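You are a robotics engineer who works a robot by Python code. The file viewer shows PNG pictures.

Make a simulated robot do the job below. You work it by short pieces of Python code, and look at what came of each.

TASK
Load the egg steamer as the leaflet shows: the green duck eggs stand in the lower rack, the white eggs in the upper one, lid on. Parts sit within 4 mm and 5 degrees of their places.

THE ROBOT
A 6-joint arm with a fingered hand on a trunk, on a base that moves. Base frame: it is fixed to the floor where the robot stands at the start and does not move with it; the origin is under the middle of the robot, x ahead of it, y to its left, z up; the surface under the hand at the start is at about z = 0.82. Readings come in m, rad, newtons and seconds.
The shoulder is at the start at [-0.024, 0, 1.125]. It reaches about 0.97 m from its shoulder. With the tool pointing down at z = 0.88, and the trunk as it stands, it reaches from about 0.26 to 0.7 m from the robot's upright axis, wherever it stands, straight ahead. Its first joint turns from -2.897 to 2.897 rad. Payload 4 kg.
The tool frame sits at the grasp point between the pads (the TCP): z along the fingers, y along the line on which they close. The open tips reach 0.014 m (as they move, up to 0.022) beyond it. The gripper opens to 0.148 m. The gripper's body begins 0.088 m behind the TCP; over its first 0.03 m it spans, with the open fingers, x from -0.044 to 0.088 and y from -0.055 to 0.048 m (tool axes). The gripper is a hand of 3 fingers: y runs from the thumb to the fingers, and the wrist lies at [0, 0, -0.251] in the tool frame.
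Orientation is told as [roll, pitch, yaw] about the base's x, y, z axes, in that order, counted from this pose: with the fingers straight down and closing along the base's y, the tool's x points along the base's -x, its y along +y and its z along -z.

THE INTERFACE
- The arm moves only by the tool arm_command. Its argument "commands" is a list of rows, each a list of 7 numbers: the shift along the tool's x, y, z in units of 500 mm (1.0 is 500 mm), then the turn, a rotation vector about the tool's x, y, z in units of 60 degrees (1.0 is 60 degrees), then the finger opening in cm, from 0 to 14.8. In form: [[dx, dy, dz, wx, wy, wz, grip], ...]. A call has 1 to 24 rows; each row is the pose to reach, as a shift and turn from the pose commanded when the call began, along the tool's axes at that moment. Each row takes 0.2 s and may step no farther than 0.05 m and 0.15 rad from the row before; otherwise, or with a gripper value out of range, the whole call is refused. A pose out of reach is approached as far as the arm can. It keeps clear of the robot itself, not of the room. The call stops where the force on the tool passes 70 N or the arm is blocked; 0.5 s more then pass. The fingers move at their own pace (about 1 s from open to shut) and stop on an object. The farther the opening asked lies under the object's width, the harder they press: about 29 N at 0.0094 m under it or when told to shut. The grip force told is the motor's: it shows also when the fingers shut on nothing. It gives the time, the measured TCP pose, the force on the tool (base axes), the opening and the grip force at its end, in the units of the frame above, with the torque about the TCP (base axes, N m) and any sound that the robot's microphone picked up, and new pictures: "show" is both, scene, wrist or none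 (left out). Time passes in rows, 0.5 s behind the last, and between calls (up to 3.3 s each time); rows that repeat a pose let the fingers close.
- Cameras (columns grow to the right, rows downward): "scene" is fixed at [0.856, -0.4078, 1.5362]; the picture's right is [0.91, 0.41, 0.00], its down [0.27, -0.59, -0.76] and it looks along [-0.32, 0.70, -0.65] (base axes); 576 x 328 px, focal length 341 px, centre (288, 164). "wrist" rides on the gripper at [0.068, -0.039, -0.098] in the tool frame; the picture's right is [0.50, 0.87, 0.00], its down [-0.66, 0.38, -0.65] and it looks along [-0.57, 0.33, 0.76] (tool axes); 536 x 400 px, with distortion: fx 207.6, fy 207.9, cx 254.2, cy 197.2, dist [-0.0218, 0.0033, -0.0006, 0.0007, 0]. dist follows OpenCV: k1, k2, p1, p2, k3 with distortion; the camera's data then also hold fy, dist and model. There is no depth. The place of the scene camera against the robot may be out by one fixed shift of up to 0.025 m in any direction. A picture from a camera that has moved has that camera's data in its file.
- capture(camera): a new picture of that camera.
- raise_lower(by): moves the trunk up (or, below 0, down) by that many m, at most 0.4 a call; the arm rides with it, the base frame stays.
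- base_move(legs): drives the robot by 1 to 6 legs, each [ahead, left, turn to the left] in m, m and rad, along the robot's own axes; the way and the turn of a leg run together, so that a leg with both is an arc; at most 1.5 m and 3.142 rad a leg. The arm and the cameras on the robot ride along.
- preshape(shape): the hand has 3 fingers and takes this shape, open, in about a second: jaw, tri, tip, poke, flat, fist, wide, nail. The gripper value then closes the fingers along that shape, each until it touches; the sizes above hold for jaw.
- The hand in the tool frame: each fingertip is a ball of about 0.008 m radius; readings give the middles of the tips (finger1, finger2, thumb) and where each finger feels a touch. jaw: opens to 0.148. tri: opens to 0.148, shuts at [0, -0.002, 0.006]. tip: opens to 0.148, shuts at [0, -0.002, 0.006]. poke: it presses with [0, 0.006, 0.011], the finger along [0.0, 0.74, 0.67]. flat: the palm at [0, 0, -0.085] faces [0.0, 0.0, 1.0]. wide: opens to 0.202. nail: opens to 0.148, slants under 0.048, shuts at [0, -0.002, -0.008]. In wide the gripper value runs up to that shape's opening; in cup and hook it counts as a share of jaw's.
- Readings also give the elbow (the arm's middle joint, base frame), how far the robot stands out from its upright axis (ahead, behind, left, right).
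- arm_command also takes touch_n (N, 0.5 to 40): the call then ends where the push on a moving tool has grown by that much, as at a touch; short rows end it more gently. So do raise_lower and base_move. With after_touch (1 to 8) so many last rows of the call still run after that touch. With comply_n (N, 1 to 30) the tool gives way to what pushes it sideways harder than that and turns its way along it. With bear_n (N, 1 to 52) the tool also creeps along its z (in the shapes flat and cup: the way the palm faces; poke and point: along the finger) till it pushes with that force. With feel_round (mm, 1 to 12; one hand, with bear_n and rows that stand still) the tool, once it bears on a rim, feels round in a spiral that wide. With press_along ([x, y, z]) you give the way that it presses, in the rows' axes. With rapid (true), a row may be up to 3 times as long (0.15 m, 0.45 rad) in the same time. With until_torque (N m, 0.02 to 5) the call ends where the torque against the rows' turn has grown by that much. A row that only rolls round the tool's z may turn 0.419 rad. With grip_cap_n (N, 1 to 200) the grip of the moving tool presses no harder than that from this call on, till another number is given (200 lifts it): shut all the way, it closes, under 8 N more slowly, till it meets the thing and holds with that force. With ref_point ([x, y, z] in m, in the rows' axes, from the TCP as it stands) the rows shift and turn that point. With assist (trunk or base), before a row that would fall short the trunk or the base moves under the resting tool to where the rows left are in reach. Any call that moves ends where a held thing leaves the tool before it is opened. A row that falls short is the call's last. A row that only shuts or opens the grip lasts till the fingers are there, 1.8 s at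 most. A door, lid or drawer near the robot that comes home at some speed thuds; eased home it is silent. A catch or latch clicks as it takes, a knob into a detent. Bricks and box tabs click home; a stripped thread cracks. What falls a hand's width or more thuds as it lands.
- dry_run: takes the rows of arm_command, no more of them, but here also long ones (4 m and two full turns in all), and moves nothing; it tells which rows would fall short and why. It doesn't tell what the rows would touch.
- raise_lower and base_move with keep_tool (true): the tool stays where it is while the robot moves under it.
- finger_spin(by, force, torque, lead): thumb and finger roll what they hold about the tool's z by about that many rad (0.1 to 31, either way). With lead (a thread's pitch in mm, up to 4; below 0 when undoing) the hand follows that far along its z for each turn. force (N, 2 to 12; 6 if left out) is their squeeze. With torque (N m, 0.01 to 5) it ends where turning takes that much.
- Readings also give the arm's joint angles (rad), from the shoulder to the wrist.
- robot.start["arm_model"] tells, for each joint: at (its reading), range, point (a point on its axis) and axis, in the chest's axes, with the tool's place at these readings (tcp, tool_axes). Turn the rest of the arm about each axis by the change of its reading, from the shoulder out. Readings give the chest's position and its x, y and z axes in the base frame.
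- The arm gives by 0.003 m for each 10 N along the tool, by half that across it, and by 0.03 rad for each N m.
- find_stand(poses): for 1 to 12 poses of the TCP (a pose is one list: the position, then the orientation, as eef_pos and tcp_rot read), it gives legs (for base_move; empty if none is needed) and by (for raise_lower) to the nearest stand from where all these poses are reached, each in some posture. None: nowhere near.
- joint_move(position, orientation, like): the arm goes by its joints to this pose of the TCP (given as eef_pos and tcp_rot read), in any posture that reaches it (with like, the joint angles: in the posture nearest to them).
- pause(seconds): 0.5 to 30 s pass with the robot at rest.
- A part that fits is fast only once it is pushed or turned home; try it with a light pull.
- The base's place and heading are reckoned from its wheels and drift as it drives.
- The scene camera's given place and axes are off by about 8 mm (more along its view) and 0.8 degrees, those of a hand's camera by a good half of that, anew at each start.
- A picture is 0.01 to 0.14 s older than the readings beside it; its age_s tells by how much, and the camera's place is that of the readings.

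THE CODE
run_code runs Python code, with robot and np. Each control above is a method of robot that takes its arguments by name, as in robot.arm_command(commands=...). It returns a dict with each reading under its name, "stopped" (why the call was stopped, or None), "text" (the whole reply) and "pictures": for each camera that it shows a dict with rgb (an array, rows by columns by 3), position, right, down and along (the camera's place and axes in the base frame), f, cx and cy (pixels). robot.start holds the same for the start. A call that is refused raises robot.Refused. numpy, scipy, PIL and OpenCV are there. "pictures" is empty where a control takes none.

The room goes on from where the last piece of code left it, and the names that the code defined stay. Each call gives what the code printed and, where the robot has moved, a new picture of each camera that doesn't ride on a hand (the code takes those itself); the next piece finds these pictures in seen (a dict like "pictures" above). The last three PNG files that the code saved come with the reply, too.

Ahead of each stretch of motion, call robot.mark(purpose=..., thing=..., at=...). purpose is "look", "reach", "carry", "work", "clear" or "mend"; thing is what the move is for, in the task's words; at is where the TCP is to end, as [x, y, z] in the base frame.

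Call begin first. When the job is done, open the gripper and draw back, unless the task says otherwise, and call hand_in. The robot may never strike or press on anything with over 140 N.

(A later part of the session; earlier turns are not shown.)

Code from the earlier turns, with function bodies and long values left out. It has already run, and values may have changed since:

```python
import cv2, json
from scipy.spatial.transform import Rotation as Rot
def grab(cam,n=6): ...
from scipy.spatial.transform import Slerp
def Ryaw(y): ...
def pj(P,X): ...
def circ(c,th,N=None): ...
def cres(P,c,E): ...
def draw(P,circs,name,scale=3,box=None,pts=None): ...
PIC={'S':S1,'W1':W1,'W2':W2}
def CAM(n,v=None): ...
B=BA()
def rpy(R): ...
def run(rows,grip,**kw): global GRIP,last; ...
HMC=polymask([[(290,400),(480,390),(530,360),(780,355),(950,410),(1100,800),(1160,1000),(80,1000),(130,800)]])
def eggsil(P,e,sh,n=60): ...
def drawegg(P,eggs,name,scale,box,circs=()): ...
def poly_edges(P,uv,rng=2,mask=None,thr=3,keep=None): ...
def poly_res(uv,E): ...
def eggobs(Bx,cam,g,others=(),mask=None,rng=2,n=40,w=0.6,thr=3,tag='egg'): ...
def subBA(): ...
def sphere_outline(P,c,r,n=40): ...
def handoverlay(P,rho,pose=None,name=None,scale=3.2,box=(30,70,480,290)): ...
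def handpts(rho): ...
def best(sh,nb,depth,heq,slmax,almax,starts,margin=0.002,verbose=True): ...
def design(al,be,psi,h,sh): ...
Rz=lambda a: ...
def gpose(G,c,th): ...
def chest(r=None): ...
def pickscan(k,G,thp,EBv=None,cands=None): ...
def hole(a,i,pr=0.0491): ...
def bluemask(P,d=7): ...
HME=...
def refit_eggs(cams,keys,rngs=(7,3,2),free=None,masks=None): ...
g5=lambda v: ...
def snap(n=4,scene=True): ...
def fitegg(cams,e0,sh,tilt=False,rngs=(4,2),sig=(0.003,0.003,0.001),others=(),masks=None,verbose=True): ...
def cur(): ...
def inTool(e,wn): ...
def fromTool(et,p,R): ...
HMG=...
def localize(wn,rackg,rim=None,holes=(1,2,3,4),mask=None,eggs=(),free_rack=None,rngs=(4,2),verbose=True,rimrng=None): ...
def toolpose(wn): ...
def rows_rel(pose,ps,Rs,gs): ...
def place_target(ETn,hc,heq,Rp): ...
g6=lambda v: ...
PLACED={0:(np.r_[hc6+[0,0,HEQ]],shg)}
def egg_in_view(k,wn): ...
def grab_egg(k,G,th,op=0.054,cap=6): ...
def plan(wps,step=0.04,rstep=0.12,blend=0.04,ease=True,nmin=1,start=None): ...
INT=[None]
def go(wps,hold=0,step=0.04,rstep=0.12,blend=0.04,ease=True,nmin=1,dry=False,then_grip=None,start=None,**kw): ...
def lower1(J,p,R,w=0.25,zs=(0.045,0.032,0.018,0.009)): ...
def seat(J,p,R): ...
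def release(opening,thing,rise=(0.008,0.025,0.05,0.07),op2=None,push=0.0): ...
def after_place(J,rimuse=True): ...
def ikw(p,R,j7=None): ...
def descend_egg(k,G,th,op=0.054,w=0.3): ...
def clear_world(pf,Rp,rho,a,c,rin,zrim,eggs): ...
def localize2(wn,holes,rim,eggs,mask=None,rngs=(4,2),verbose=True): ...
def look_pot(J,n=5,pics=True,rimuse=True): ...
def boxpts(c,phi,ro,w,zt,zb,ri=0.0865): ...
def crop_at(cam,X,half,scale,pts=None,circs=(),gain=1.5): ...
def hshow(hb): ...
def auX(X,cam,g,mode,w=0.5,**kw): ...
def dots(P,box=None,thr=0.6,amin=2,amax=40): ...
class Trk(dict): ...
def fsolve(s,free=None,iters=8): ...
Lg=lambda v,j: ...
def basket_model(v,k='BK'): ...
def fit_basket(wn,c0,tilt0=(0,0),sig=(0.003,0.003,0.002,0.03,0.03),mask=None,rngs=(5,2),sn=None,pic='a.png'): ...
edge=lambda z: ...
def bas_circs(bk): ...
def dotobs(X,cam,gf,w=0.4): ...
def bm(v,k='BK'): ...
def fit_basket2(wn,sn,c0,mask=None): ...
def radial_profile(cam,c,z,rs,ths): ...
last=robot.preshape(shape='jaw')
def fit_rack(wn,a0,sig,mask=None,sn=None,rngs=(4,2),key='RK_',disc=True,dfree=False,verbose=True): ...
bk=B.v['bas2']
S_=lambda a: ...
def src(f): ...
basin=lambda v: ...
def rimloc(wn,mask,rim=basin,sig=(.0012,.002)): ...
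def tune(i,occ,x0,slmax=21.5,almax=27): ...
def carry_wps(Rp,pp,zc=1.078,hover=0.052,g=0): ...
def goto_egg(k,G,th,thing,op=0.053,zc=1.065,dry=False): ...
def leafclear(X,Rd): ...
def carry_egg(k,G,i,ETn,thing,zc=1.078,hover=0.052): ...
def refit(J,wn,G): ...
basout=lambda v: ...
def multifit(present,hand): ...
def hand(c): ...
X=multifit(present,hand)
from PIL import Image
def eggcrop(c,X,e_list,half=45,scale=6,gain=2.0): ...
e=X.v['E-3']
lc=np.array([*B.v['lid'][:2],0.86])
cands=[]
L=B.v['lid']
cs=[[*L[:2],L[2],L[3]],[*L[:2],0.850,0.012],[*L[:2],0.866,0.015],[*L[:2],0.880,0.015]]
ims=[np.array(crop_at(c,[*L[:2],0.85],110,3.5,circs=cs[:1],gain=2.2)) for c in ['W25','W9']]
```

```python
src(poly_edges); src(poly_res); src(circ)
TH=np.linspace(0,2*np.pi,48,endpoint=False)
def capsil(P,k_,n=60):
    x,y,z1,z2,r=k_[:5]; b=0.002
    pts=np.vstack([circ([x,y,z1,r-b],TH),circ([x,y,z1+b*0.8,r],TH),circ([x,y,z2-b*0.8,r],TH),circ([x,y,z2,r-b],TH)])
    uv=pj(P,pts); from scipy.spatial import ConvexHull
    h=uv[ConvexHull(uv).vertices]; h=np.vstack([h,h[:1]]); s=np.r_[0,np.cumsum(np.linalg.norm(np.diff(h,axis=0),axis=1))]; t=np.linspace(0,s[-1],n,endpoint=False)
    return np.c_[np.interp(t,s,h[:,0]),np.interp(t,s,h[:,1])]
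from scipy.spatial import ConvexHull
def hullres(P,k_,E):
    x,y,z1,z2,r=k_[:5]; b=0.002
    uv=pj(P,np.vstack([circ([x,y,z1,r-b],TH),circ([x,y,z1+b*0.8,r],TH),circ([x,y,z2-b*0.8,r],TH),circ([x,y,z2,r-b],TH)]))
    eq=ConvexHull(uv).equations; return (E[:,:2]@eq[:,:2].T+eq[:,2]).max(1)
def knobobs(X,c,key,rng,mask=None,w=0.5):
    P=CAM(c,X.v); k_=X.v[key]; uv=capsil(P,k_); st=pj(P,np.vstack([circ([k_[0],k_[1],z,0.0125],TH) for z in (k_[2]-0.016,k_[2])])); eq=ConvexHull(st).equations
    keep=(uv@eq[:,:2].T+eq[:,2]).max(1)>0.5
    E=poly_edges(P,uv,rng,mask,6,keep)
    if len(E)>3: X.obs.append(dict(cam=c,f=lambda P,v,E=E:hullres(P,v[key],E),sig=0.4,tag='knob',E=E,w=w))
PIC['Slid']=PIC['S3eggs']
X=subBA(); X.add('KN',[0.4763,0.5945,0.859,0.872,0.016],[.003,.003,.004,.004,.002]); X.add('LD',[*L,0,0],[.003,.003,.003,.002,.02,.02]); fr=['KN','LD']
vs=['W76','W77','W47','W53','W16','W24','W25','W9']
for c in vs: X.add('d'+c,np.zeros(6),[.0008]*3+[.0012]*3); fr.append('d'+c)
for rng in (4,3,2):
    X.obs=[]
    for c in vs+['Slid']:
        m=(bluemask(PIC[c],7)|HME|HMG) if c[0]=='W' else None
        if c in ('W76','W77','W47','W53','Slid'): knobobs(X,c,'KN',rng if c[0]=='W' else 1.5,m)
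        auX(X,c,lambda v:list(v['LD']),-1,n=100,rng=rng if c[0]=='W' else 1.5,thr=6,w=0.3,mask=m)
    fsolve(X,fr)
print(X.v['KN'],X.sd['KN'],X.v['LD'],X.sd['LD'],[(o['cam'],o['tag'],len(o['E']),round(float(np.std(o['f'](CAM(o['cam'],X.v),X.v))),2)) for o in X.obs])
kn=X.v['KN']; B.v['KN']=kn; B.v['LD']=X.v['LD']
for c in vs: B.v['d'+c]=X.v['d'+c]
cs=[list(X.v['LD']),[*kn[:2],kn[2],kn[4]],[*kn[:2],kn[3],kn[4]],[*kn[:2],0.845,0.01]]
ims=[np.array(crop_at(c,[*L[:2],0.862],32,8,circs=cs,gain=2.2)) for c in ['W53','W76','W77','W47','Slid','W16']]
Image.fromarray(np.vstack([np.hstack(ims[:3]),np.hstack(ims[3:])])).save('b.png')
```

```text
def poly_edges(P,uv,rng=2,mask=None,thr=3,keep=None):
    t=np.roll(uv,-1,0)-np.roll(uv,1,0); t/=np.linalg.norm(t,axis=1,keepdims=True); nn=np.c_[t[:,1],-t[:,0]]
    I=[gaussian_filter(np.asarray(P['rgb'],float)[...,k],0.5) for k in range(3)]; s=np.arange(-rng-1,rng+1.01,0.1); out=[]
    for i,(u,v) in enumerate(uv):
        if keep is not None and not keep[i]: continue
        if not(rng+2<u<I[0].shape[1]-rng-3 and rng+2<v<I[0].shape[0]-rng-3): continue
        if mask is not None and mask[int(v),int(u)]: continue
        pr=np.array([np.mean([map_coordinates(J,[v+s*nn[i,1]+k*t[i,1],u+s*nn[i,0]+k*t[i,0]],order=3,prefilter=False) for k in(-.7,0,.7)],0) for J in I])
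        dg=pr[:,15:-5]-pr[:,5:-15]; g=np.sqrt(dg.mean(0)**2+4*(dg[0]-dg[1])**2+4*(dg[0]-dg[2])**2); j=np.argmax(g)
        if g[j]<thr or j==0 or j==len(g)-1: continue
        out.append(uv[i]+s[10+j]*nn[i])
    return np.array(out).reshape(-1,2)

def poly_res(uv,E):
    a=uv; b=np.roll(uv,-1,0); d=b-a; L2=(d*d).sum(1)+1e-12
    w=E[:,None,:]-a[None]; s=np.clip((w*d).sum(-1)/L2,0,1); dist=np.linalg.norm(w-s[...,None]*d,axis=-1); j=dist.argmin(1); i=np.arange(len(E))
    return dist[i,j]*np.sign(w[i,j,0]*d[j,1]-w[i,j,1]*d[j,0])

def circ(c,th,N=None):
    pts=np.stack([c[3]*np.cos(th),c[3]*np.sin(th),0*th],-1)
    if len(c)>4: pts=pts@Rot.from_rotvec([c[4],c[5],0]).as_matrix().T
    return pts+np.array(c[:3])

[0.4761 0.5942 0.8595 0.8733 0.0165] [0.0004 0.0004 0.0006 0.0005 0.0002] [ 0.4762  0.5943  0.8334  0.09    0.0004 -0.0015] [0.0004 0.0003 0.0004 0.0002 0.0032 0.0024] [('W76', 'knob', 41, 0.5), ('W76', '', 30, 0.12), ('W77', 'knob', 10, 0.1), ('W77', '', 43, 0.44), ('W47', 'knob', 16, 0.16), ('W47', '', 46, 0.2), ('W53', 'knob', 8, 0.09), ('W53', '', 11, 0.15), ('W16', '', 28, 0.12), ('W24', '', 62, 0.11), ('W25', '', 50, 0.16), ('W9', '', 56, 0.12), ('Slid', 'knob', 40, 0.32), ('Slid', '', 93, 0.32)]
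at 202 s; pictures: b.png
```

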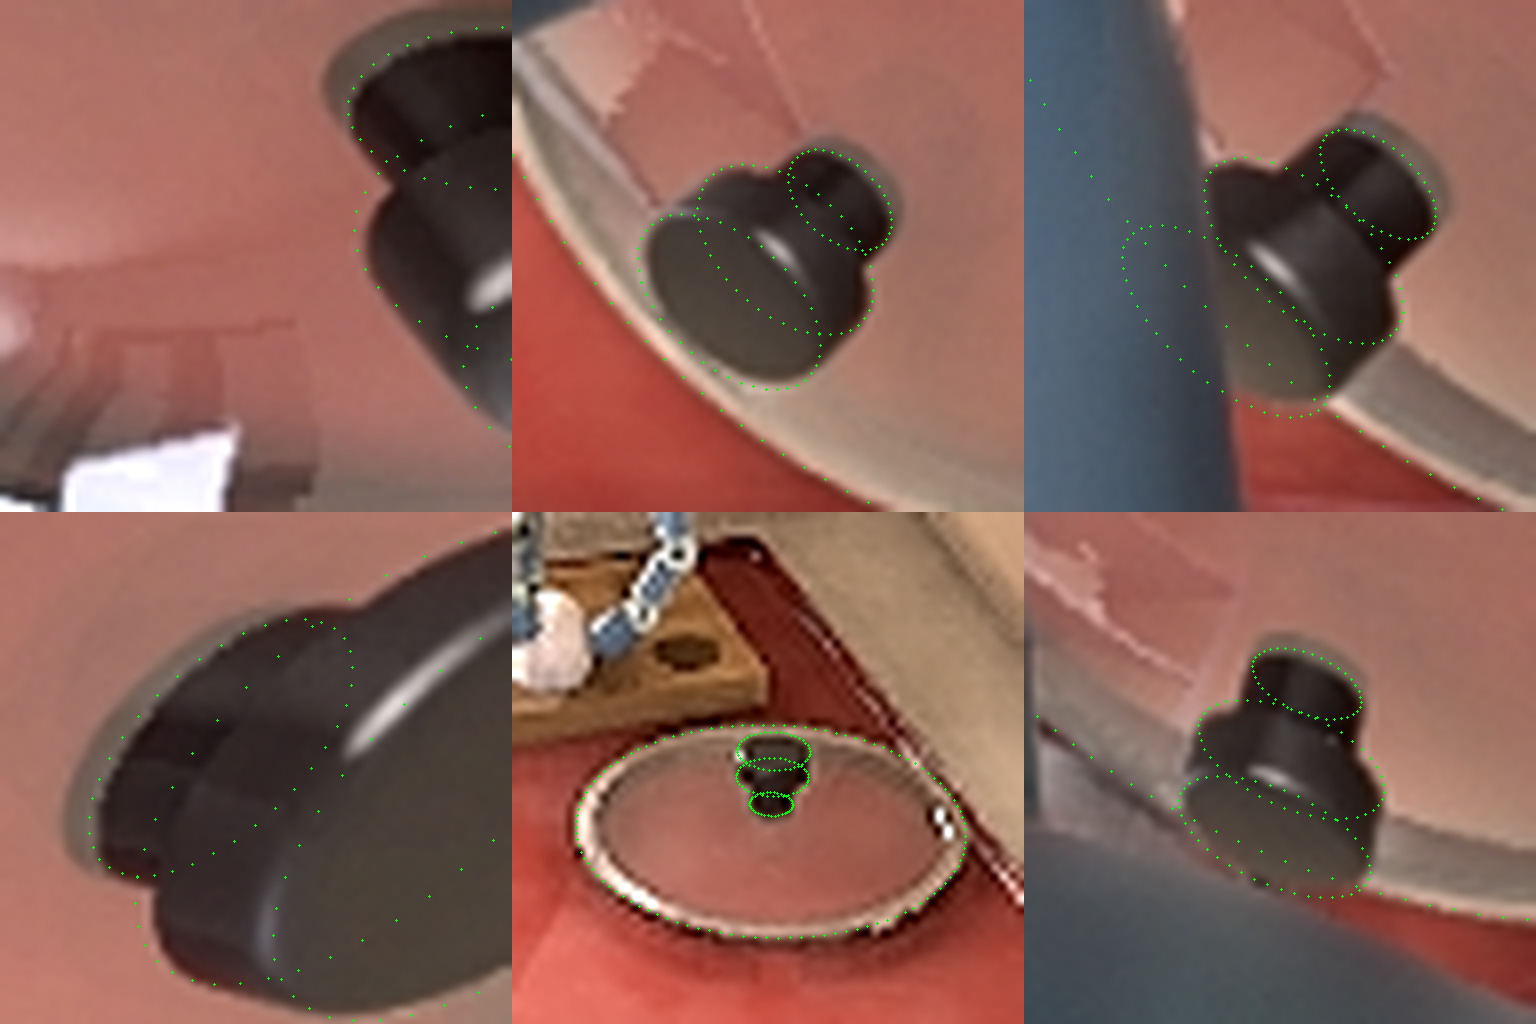

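```python
Rl_=Ryaw(0.25); pgl=np.array([kn[0],kn[1],0.8655+0.007])-Rl_@np.array([0,-0.0004,0])
p,R=cur(); d=np.array([pgl[0]-p[0],pgl[1]-p[1],0]); Ld=np.linalg.norm(d); d/=Ld; sl=Slerp([0,1],Rot.from_matrix([R,Rl_])); op=0.052
wpsl=[(np.array([p[0],p[1],1.062])+d*0.07,sl(0.1).as_matrix(),op),(np.array([p[0],p[1],1.062])+d*0.19,sl(0.3).as_matrix(),op),(np.array([pgl[0],pgl[1],0.965])-d*0.04,Rl_,op),(pgl+[0,0,0.035],Rl_,op)]
ps,Rs,gs=plan(wpsl,0.049,0.148,0.05); q=np.array(last['joint angles'])
for p_,R_ in zip(ps,Rs):
    P_,Rd_,_=handpts(0.034); Xp=P_@R_.T+p_; q,e=ikw(p_,R_,q[6]); r=np.hypot(Xp[:,0]-bk[0],Xp[:,1]-bk[1])
    print(p_.round(3),q.round(2),'rim',round((np.hypot(np.maximum(r-0.115,0),np.maximum(Xp[:,2]-1.002,0))-Rd_).min(),3),'leaf',round(leafclear(Xp,Rd_),3))
go(wpsl,step=0.049,rstep=0.148,blend=0.05,dry=True)
print(ikw(np.array([bk[0],bk[1],1.045]),Ryaw(0.0)),ikw(np.array([bk[0],bk[1],1.11]),Ryaw(0.0)))
```

```text
[ 0.715 -0.017  1.055] [ 0.73  0.61  0.    1.25 -0.31  1.13 -1.57] rim 0.032 leaf 0.205
[0.702 0.017 1.06 ] [ 0.68  0.55  0.    1.32 -0.3   1.13 -1.54] rim 0.037 leaf 0.196
[0.685 0.06  1.062] [ 0.62  0.5   0.    1.39 -0.28  1.13 -1.5 ] rim 0.04 leaf 0.183
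[0.669 0.103 1.062] [ 0.55  0.46  0.    1.45 -0.25  1.12 -1.46] rim 0.041 leaf 0.169
[0.652 0.145 1.059] [ 0.48  0.43  0.    1.5  -0.23  1.12 -1.41] rim 0.052 leaf 0.154
[0.635 0.188 1.051] [ 0.4   0.41  0.    1.55 -0.21  1.1  -1.36] rim 0.06 leaf 0.136
[0.619 0.23  1.041] [ 0.33  0.4   0.    1.58 -0.19  1.08 -1.3 ] rim 0.09 leaf 0.118
[0.602 0.272 1.032] [ 0.25  0.4   0.    1.6  -0.17  1.06 -1.25] rim 0.129 leaf 0.106
[0.586 0.314 1.022] [ 0.18  0.41  0.    1.61 -0.15  1.05 -1.2 ] rim 0.171 leaf 0.113
[0.57  0.355 1.012] [ 0.1   0.43  0.    1.61 -0.13  1.03 -1.15] rim 0.209 leaf 0.134
[0.553 0.397 1.002] [ 0.03  0.45  0.    1.59 -0.11  1.02 -1.1 ] rim 0.248 leaf 0.163
[0.537 0.439 0.992] [-0.04  0.48  0.    1.56 -0.09  1.   -1.05] rim 0.289 leaf 0.188
[0.52  0.481 0.983] [-0.11  0.52  0.    1.52 -0.07  0.99 -1.01] rim 0.332 leaf 0.216
[0.504 0.523 0.973] [-0.17  0.57  0.    1.46 -0.05  0.99 -0.97] rim 0.374 leaf 0.245
[0.489 0.562 0.953] [-0.23  0.64  0.    1.41 -0.04  0.97 -0.94] rim 0.414 leaf 0.275
[0.481 0.581 0.928] [-0.26  0.7   0.    1.37 -0.04  0.94 -0.9 ] rim 0.435 leaf 0.292
[0.477 0.591 0.913] [-0.27  0.73  0.    1.35 -0.04  0.93 -0.89] rim 0.446 leaf 0.301
[0.476 0.595 0.908] [-0.28  0.75  0.    1.34 -0.05  0.93 -0.88] rim 0.45 leaf 0.304
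18 every row is in reach
(array([ 0.8509,  0.6194,  0.    ,  1.2287,  0.1066,  1.2075, -1.8192]), np.float64(3.6750599287597526e-13)) (array([ 0.862 ,  0.5828,  0.    ,  1.1048,  0.1027,  1.3683, -1.8129]), np.float64(8.622340599534734e-12))
at 202 s; pictures: scene
```

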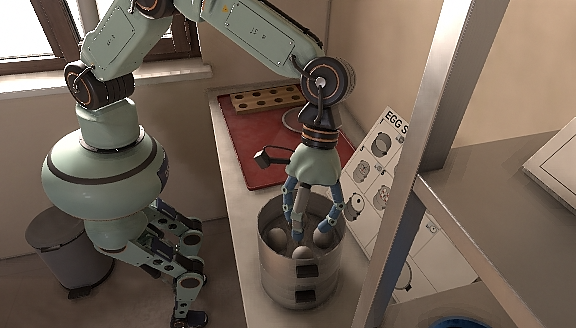

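```python
robot.mark(purpose='reach',thing='lid',at=[float(x) for x in pgl])
go(wpsl,step=0.049,rstep=0.148,blend=0.05)
wn,sn=snap(5); PIC['S4eggs']=grab('scene',16)
def lidfit(wn,c0,tilt=(0,0),sig=(.003,.003,.002,.01,.01),mask=None,rngs=(4,2),knob=True):
    Y=subBA(); Y.add('Ld',[*c0,*tilt],list(sig)); m=bluemask(PIC[wn],7)|(mask if mask is not None else 0)
    g=lambda v:[*v['Ld'][:3],B.v['LD'][3],*v['Ld'][3:]]
    dz=B.v['KN'][2:4]-B.v['LD'][2]
    def kk(v):
        Rr=Rot.from_rotvec([*v['Ld'][3:],0]).as_matrix(); c=v['Ld'][:3]+Rr@[0,0,dz.mean()]; return [c[0],c[1],c[2]-0.0069,c[2]+0.0069,B.v['KN'][4]]
    for rng in rngs:
        Y.obs=[]; auX(Y,wn,g,0,n=140,rng=rng,thr=6,w=0.3,mask=m)
        if knob:
            P=CAM(wn); k_=kk(Y.v); uv=capsil(P,k_); st=pj(P,np.vstack([circ([k_[0],k_[1],z,0.0125],TH) for z in (k_[2]-0.016,k_[2])])); eq=ConvexHull(st).equations
            E=poly_edges(P,uv,rng,m,6,(uv@eq[:,:2].T+eq[:,2]).max(1)>0.5)
            if len(E)>3: Y.obs.append(dict(cam=wn,f=lambda P,v,E=E:hullres(P,kk(v),E),sig=0.4,tag='knob',E=E,w=0.5))
        fsolve(Y,['Ld'])
    print('lid',Y.v['Ld'],'+-',Y.sd['Ld'],[(o['tag'],len(o['E']),round(float(np.std(o['f'](CAM(wn),Y.v))),2)) for o in Y.obs])
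    k_=kk(Y.v); return Y.v['Ld'],[g(Y.v),[*k_[:2],k_[2],k_[4]],[*k_[:2],k_[3],k_[4]]]
ld,cs=lidfit(wn,B.v['LD'][:3],sig=(.003,.003,.002,.003,.003),mask=HME)
p,R=toolpose(wn); print(p,(p-INT[0])*1000,(ld[:3]-B.v['LD'][:3])*1000)
draw(CAM(wn),cs,'a.png',2.5)
P=dict(CAM('S4eggs')); P['rgb']=np.clip(P['rgb']*1.5,0,255); drawegg(P,list(PLACED.values()),'b.png',8,(245,180,365,320))
```

```text
t 206.0 pos [0.4767, 0.5971, 0.9102] rot [-0.004, -0.003, 0.253] F [0.1, -0.2, -0.1] T [-0.02, 0.04, 0.03] open 0.051 gf 0.0 stopped None
    joints allow a turn about the tool's z of: [3.84, -2.094]
   cam-derived [0.4763 0.5967 0.9097] [-0.0039 -0.0023  0.2533]
lid [0.4754 0.5951 0.8302 0.001  0.0002] +- [0.0001 0.0001 0.0002 0.0022 0.0022] [('', 84, 0.12), ('knob', 47, 0.14)]
[0.476  0.5963 0.9093] [-0.0547  1.6485  1.7656] [-0.7982  0.7839 -3.1227]
at 206 s; pictures: scene, a.png, b.png
```

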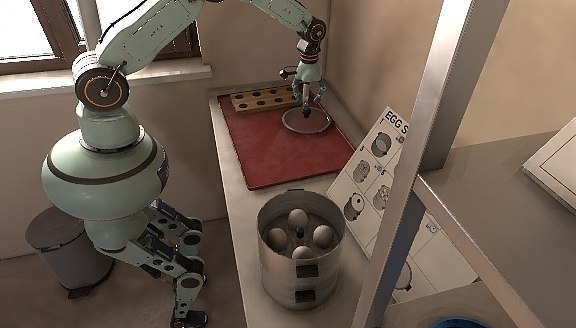

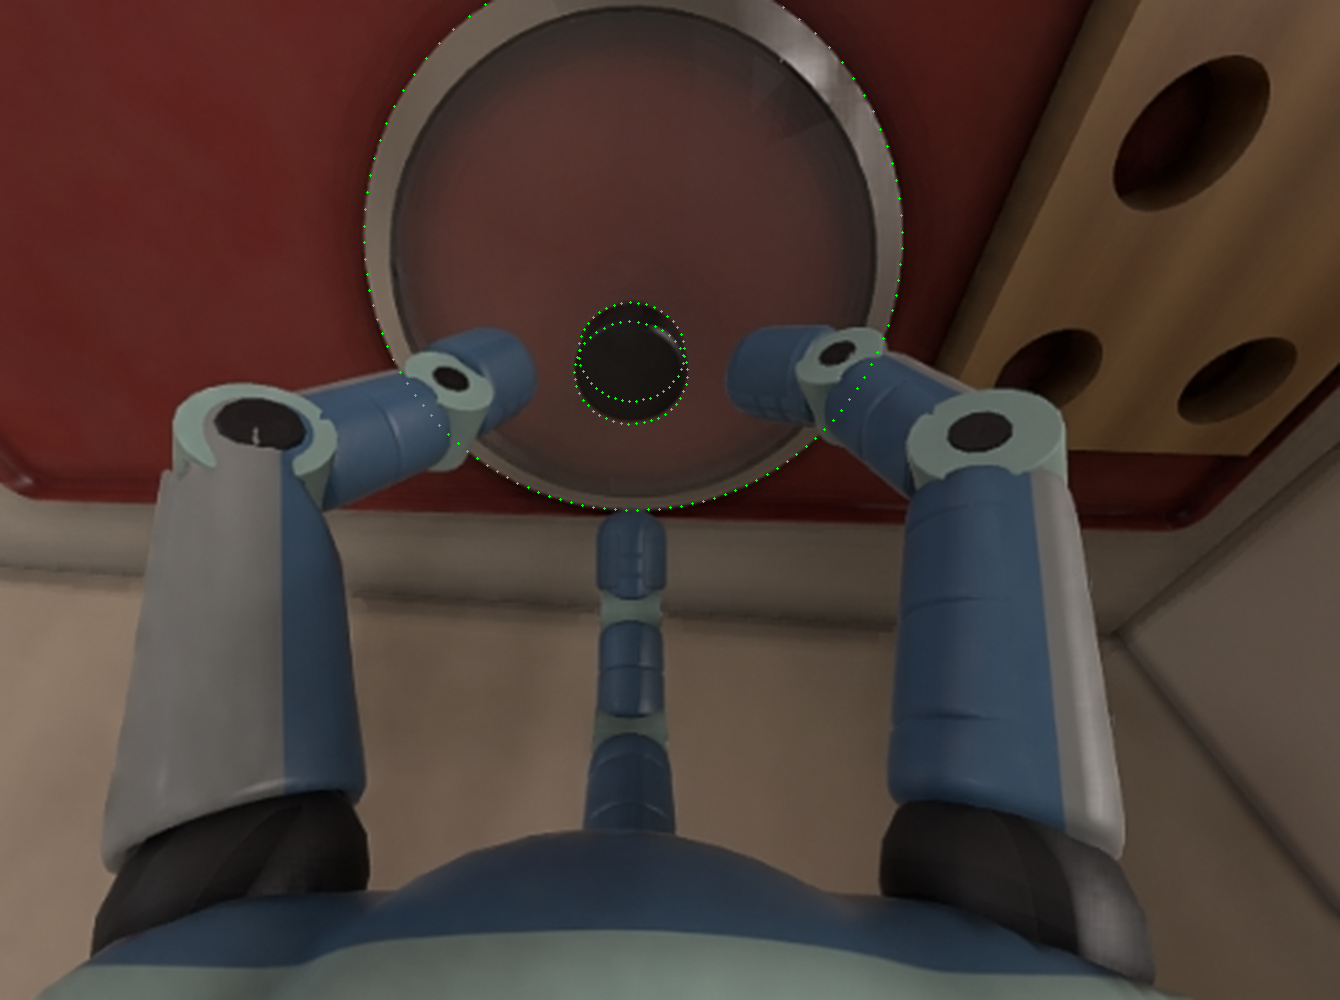

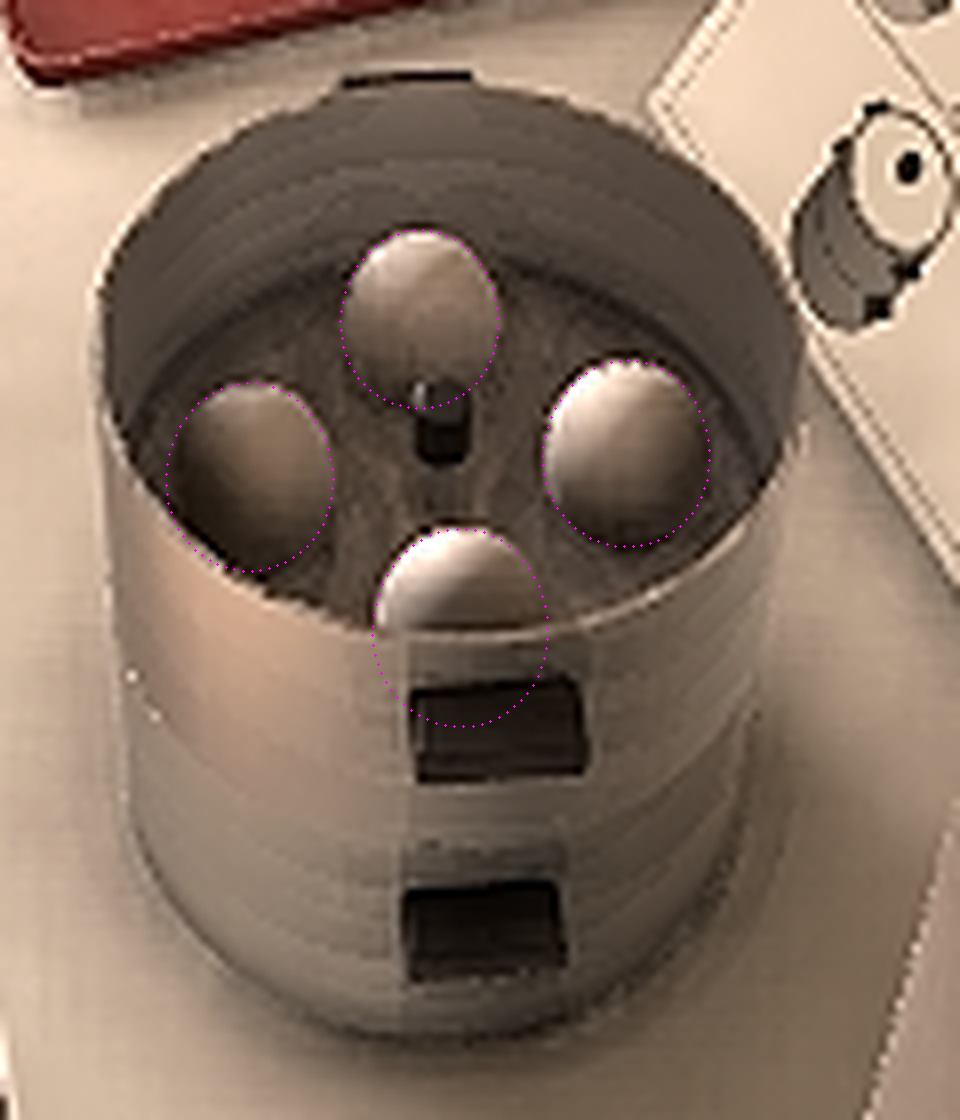

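```python
WL0=wn
def rimhull(P,l):
    TT=np.linspace(0,2*np.pi,180,endpoint=False)
    return pj(P,np.vstack([circ([l[0],l[1],l[2],l[3]],TT),circ([l[0],l[1],l[2]-l[4],l[3]],TT)]))
def rimres(P,l,E):
    # distance outside the union of the two edge circles
    a=cres(P,[l[0],l[1],l[2],l[3]],E); b=cres(P,[l[0],l[1],l[2]-l[4],l[3]],E); return a,b
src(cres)
X=subBA(); X.add('KN',B.v['KN'],[.003,.003,.004,.004,.002]); X.add('LD',B.v['LD'],[.003,.003,.003,.002,.002,.002]); X.add('LI',[0.0805,0.0],[.003,.003]); fr=['KN','LD','LI']
vs=['W76','W77','W47','W53','W16','W24','W25','W9',WL0]
for c in vs: X.add('d'+c,np.zeros(6),[.0007]*3+[.0012]*3); X.v['d'+c]=B.v['d'+c].copy(); fr.append('d'+c)
for rng in (4,3,2):
    X.obs=[]
    for c in vs+['Slid']:
        m=(bluemask(PIC[c],7)|HME|HMG) if c[0]=='W' else None
        if c in ('W76','W77','W47','W53','Slid',WL0): knobobs(X,c,'KN',rng if c[0]=='W' else 1.5,m)
        auX(X,c,lambda v:list(v['LD']),-1,n=100,rng=rng if c[0]=='W' else 1.5,thr=6,w=0.3,mask=m)
    fsolve(X,fr)
print(X.v['KN'],X.sd['KN'],X.v['LD'],X.sd['LD'],X.v['d'+WL0],[(o['cam'],o['tag'],len(o['E']),round(float(np.std(o['f'](CAM(o['cam'],X.v),X.v))),2)) for o in X.obs])
cs=[list(X.v['LD']),[*X.v['LD'][:3],0.0805]]
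Bv0=dict(B.v); B.v.update({k_:X.v[k_] for k_ in fr})
ims=[np.array(crop_at('W24',[L[0]-0.06,L[1]+0.06,0.83],40,8,circs=cs,gain=2.2)),np.array(crop_at('W77',[L[0]-0.03,L[1]+0.07,0.83],40,8,circs=cs,gain=2.2)),np.array(crop_at('W47',[L[0]+0.06,L[1]-0.06,0.83],40,8,circs=cs,gain=2.2)),np.array(crop_at(WL0,[L[0]-0.06,L[1]+0.05,0.83],40,8,circs=cs,gain=2.2))]
Image.fromarray(np.vstack([np.hstack(ims[:2]),np.hstack(ims[2:])])).save('a.png')
```

```text
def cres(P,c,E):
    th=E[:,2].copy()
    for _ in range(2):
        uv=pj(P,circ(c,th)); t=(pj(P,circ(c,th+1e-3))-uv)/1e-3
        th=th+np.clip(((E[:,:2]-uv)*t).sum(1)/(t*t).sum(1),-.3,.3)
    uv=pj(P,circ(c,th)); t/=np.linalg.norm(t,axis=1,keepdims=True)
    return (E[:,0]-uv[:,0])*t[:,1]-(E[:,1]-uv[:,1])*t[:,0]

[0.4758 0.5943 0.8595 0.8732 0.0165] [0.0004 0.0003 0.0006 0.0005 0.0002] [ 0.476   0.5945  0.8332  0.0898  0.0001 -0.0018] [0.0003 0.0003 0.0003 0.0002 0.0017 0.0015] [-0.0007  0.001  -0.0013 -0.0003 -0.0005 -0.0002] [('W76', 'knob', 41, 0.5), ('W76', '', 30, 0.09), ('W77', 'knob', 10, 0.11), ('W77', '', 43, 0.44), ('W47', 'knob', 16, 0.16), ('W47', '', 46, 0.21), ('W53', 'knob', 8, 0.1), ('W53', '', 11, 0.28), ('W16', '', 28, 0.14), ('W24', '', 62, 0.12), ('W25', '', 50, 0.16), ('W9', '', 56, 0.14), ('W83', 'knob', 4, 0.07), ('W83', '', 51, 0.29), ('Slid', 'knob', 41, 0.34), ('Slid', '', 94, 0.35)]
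at 206 s; pictures: a.png
```

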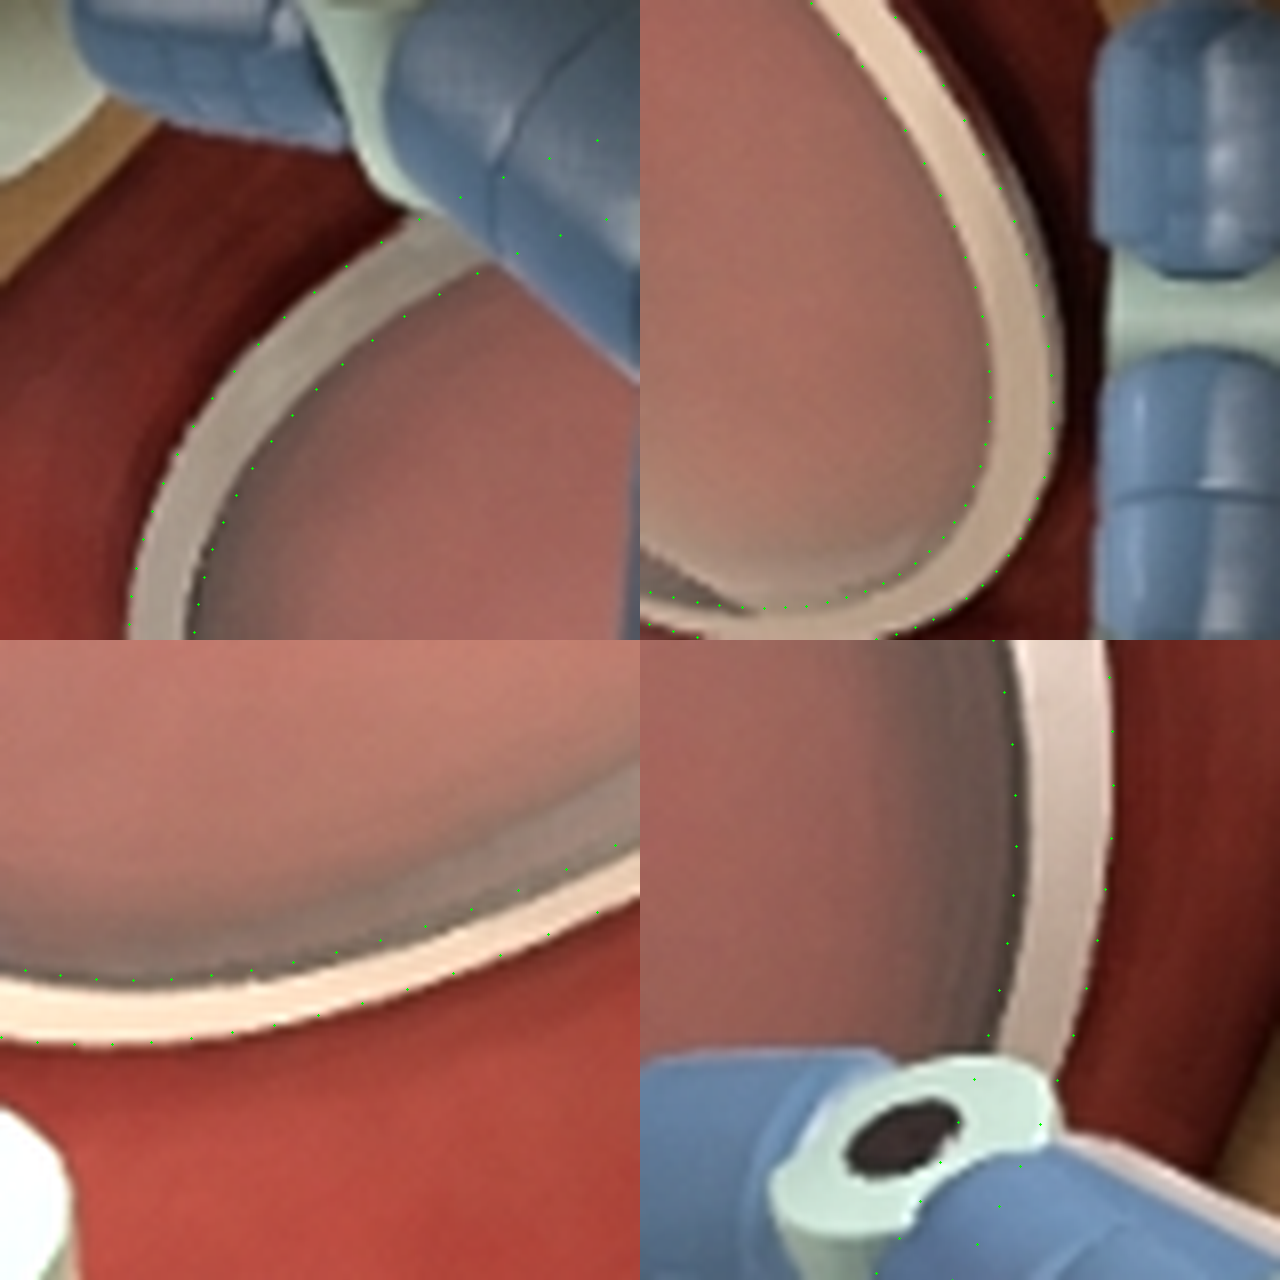

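```python
kn=B.v['KN']; p,R=toolpose(WL0); print(p)
pgl=np.array([kn[0],kn[1],0.8650+0.0065])-Rl_@np.array([0,-0.0004,0])
pe=p+0.25*(INT[0]-p)
ps=[pgl+[0,0,z] for z in (0.027,0.014,0.005,0.001,0)]
run(rows_rel((pe,R),ps,[Rl_]*5,[0.052,0.052,0.048,0.046,0.046]),0.046)
wn,sn=snap(4,False); ld,cs=lidfit(wn,B.v['LD'][:3],sig=(.003,.003,.002,.003,.003),mask=HME)
p,R=toolpose(wn); print('lid in tool',R.T@(ld[:3]-p),'cap mid',R.T@(ld[:3]+[0,0,0.0332]-p))
draw(CAM(wn),cs,'a.png',2.5)
```

```text
[0.4765 0.5957 0.9109]
t 207.3 pos [0.4752, 0.5945, 0.8721] rot [0.006, -0.002, 0.243] F [-0.2, 0.1, -0.9] T [0.01, 0.02, -0.01] open 0.0448 gf 0.0 stopped None
    joints allow a turn about the tool's z of: [3.84, -2.094]
   cam-derived [0.4748 0.5939 0.8718] [ 0.0062 -0.0014  0.2442]
lid [ 0.4744  0.5925  0.833   0.0018 -0.0004] +- [0.0001 0.0001 0.0002 0.0019 0.002 ] [('', 84, 0.14), ('knob', 39, 0.19)]
lid in tool [ 0.0002 -0.0011  0.0385] cap mid [ 0.0002 -0.0009  0.0053]
at 207 s; pictures: scene, a.png
```

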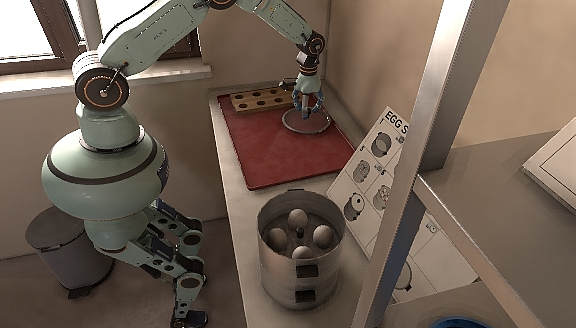

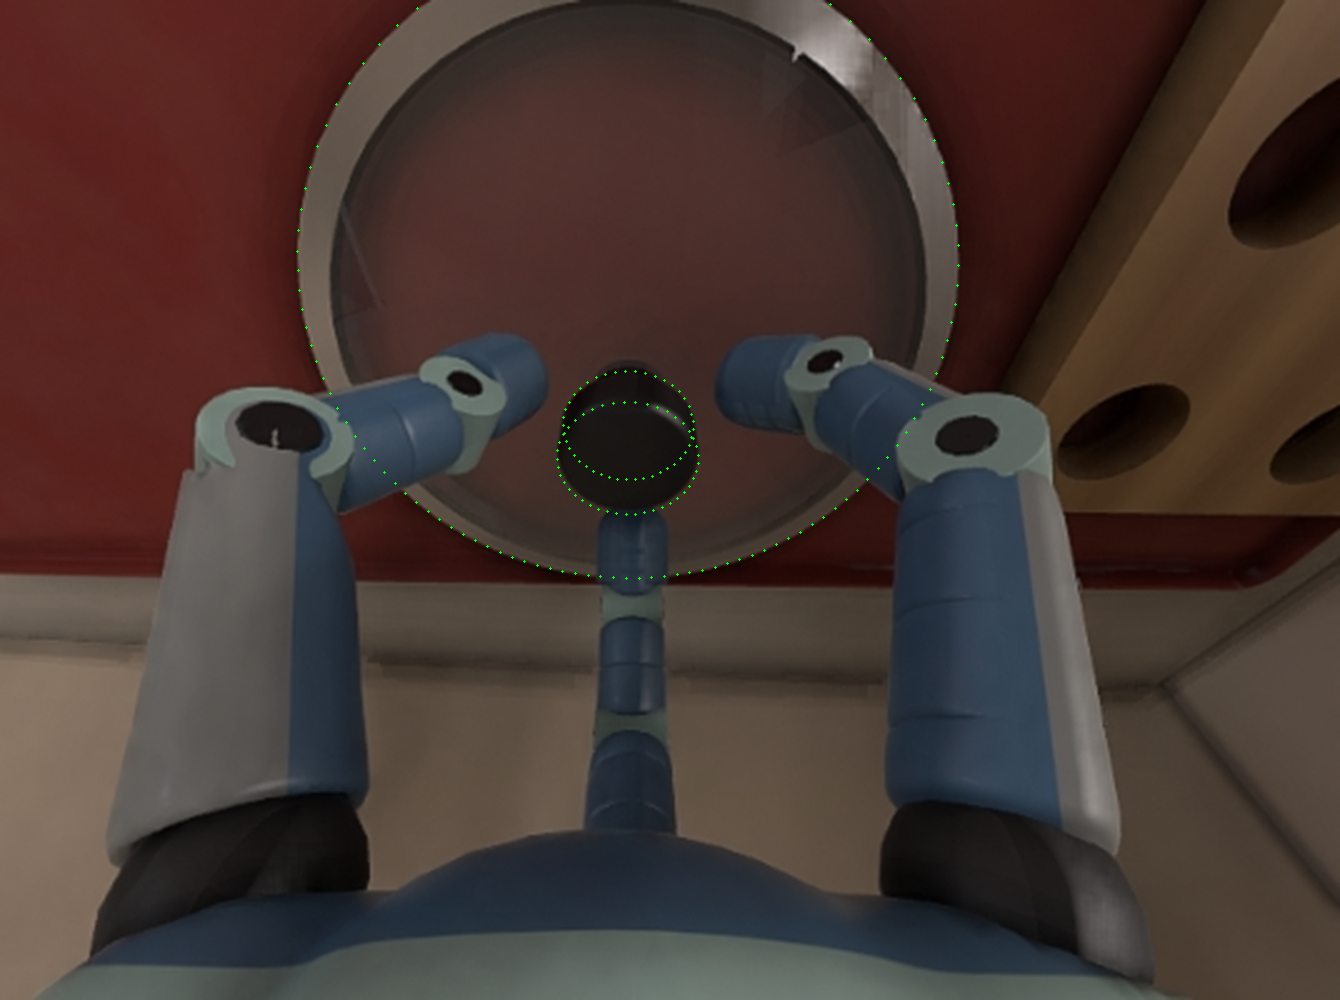

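```python
run([[0,0,0,0,0,0,0]],0.0,grip_cap_n=20)
wn,sn=snap(4,False); ld,cs=lidfit(wn,ld[:3],sig=(.003,.003,.002,.005,.005),mask=HMG|HMC)
p,R=toolpose(wn); LT=R.T@(ld[:3]-p); print('lid in tool',LT)
draw(CAM(wn),cs,'a.png',2.5)
Rp=Ryaw(0.05)@ (Ryaw(rpy(R)[2]).T@R)
Rp=Rz(0.05-rpy(R)[2])@R
pfl=np.array([bk[0],bk[1],1.0018+0.002])-Rp@LT
d=np.array([pfl[0]-p[0],pfl[1]-p[1],0]); d/=np.linalg.norm(d); sl=Slerp([0,1],Rot.from_matrix([R,Rp])); zc=pfl[2]+0.05
wpl=[(p+[0,0,0.05],R,0),(np.array([p[0],p[1],0.985])+d*0.08,sl(0.1).as_matrix(),0),(np.array([pfl[0],pfl[1],zc])-d*0.27,sl(0.6).as_matrix(),0),(np.array([pfl[0],pfl[1],zc])-d*0.005,Rp,0),(pfl+[0,0,0.028],Rp,0)]
ps,Rs,gs=plan(wpl,0.042,0.145,0.04); TT=np.linspace(0,2*np.pi,60)
for p_,R_ in zip(ps,Rs):
    c=p_+R_@LT; Xp=circ([c[0],c[1],c[2]-0.005,0.085],TT); r=np.hypot(Xp[:,0]-bk[0],Xp[:,1]-bk[1])
    print(p_.round(3),'rim',round((np.hypot(np.maximum(r-0.115,0),np.maximum(Xp[:,2]-1.002,0))-0.005).min(),3),'leaf',round(leafclear(Xp,0.006),3))
go(wpl,step=0.042,rstep=0.145,blend=0.04,dry=True)
```

```text
t 208.5 pos [0.4752, 0.5943, 0.8717] rot [0.006, -0.002, 0.243] F [0.3, 0.6, -0.9] T [0.01, 0.01, -0.01] open 0.0268 gf 19.9 stopped None
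    mean force: [0.01, -0.18, 0.48]
    touch: [[0.0147, 0.0077, 0.0058], [-0.0142, 0.0091, 0.0057], [0.0001, -0.0157, 0.0065]]
    joints allow a turn about the tool's z of: [3.84, -2.094]
   cam-derived [0.4748 0.5937 0.8714] [ 0.006  -0.0013  0.2443]
lid [0.4746 0.5934 0.8338 0.0001 0.0003] +- [0.0002 0.0002 0.0004 0.0047 0.0047] [('', 49, 0.1)]
lid in tool [-0.0002 -0.      0.0374]
[0.475 0.593 0.89 ] rim 0.429 leaf 0.28
[0.477 0.585 0.922] rim 0.42 leaf 0.27
[0.488 0.558 0.951] rim 0.391 leaf 0.241
[0.5   0.527 0.976] rim 0.357 leaf 0.209
[0.513 0.492 0.995] rim 0.32 leaf 0.177
[0.527 0.455 1.01 ] rim 0.281 leaf 0.145
[0.541 0.419 1.025] rim 0.242 leaf 0.117
[0.555 0.382 1.04 ] rim 0.203 leaf 0.095
[0.569 0.346 1.054] rim 0.164 leaf 0.081
[0.583 0.309 1.069] rim 0.127 leaf 0.076
[0.597 0.272 1.083] rim 0.093 leaf 0.081
[0.612 0.234 1.09 ] rim 0.062 leaf 0.092
[0.627 0.195 1.091] rim 0.042 leaf 0.105
[0.641 0.156 1.091] rim 0.042 leaf 0.119
[0.656 0.117 1.091] rim 0.042 leaf 0.132
[0.671 0.078 1.091] rim 0.042 leaf 0.145
[0.686 0.039 1.091] rim 0.042 leaf 0.158
[0.697 0.012 1.087] rim 0.038 leaf 0.165
[0.7   0.003 1.075] rim 0.026 leaf 0.162
[0.7   0.002 1.069] rim 0.02 leaf 0.159
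20 every row is in reach
at 209 s; pictures: scene, a.png
```

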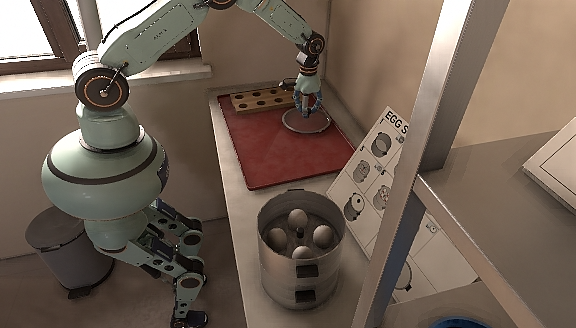

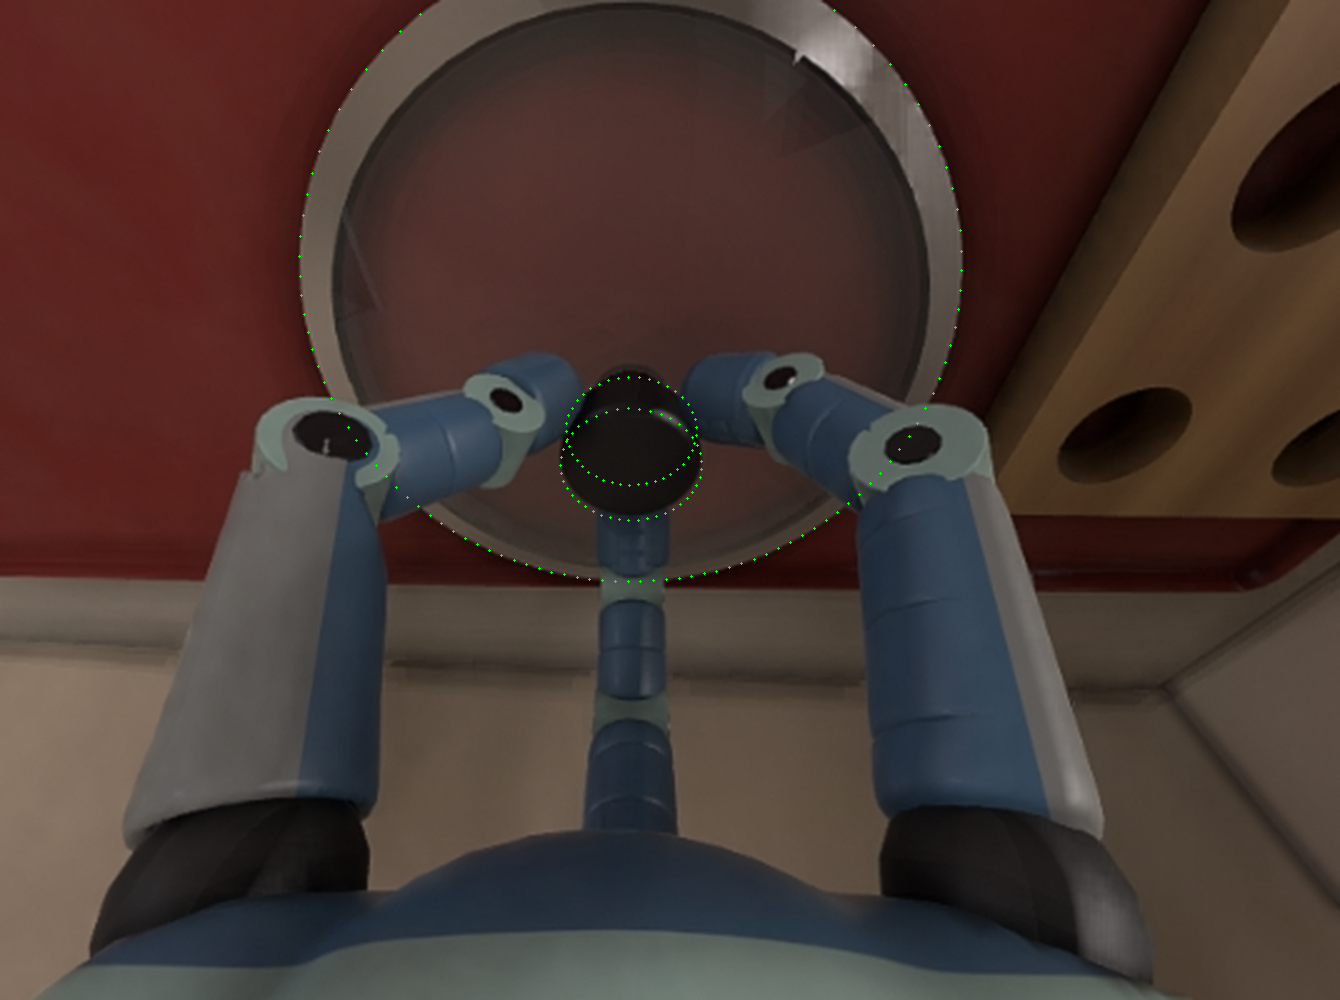

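```python
robot.mark(purpose='carry',thing='lid',at=[float(x) for x in pfl])
go(wpl,step=0.042,rstep=0.145,blend=0.04)
wn,sn=snap(6); p,R=toolpose(wn); WH,SH=wn,sn
ld,cs=lidfit(wn,p+R@LT,sig=(.003,.003,.002,.02,.02),mask=HMG|HMC)
print('lid in tool',R.T@(ld[:3]-p),'off basket',(ld[:3]-bk[:3])*1000,'vs intended',(p-INT[0])*1000)
draw(CAM(wn),cs[:1]+[basin(B.v)],'a.png',2.5)
P=dict(CAM(sn)); P['rgb']=np.clip(P['rgb']*1.3,0,255); draw(P,cs[:1]+[basout(B.v)],'b.png',8,(245,150,365,300))
```

```text
t 212.9 pos [0.7047, 0.0042, 1.0693] rot [0.005, 0.003, 0.059] F [0.6, 0.4, -3.2] T [0.03, 0.0, 0.0] open 0.0268 gf 20.0 stopped None
    touch: [[0.0129, 0.0086, 0.0058], [-0.0159, 0.0083, 0.0056], [0.0001, -0.0167, 0.0064]]
    joints allow a turn about the tool's z of: [4.887, -1.047]
   cam-derived [0.7043 0.0042 1.0684] [0.006  0.0037 0.0584]
lid [0.7039 0.0054 1.03   0.0096 0.007 ] +- [0.0004 0.0004 0.0006 0.0133 0.0162] [('', 40, 0.33)]
lid in tool [-0.0003  0.001   0.0375] off basket [ 3.1983  3.5499 28.1602] vs intended [ 3.3392  2.5075 -1.6993]
at 213 s; pictures: scene, a.png, b.png
```

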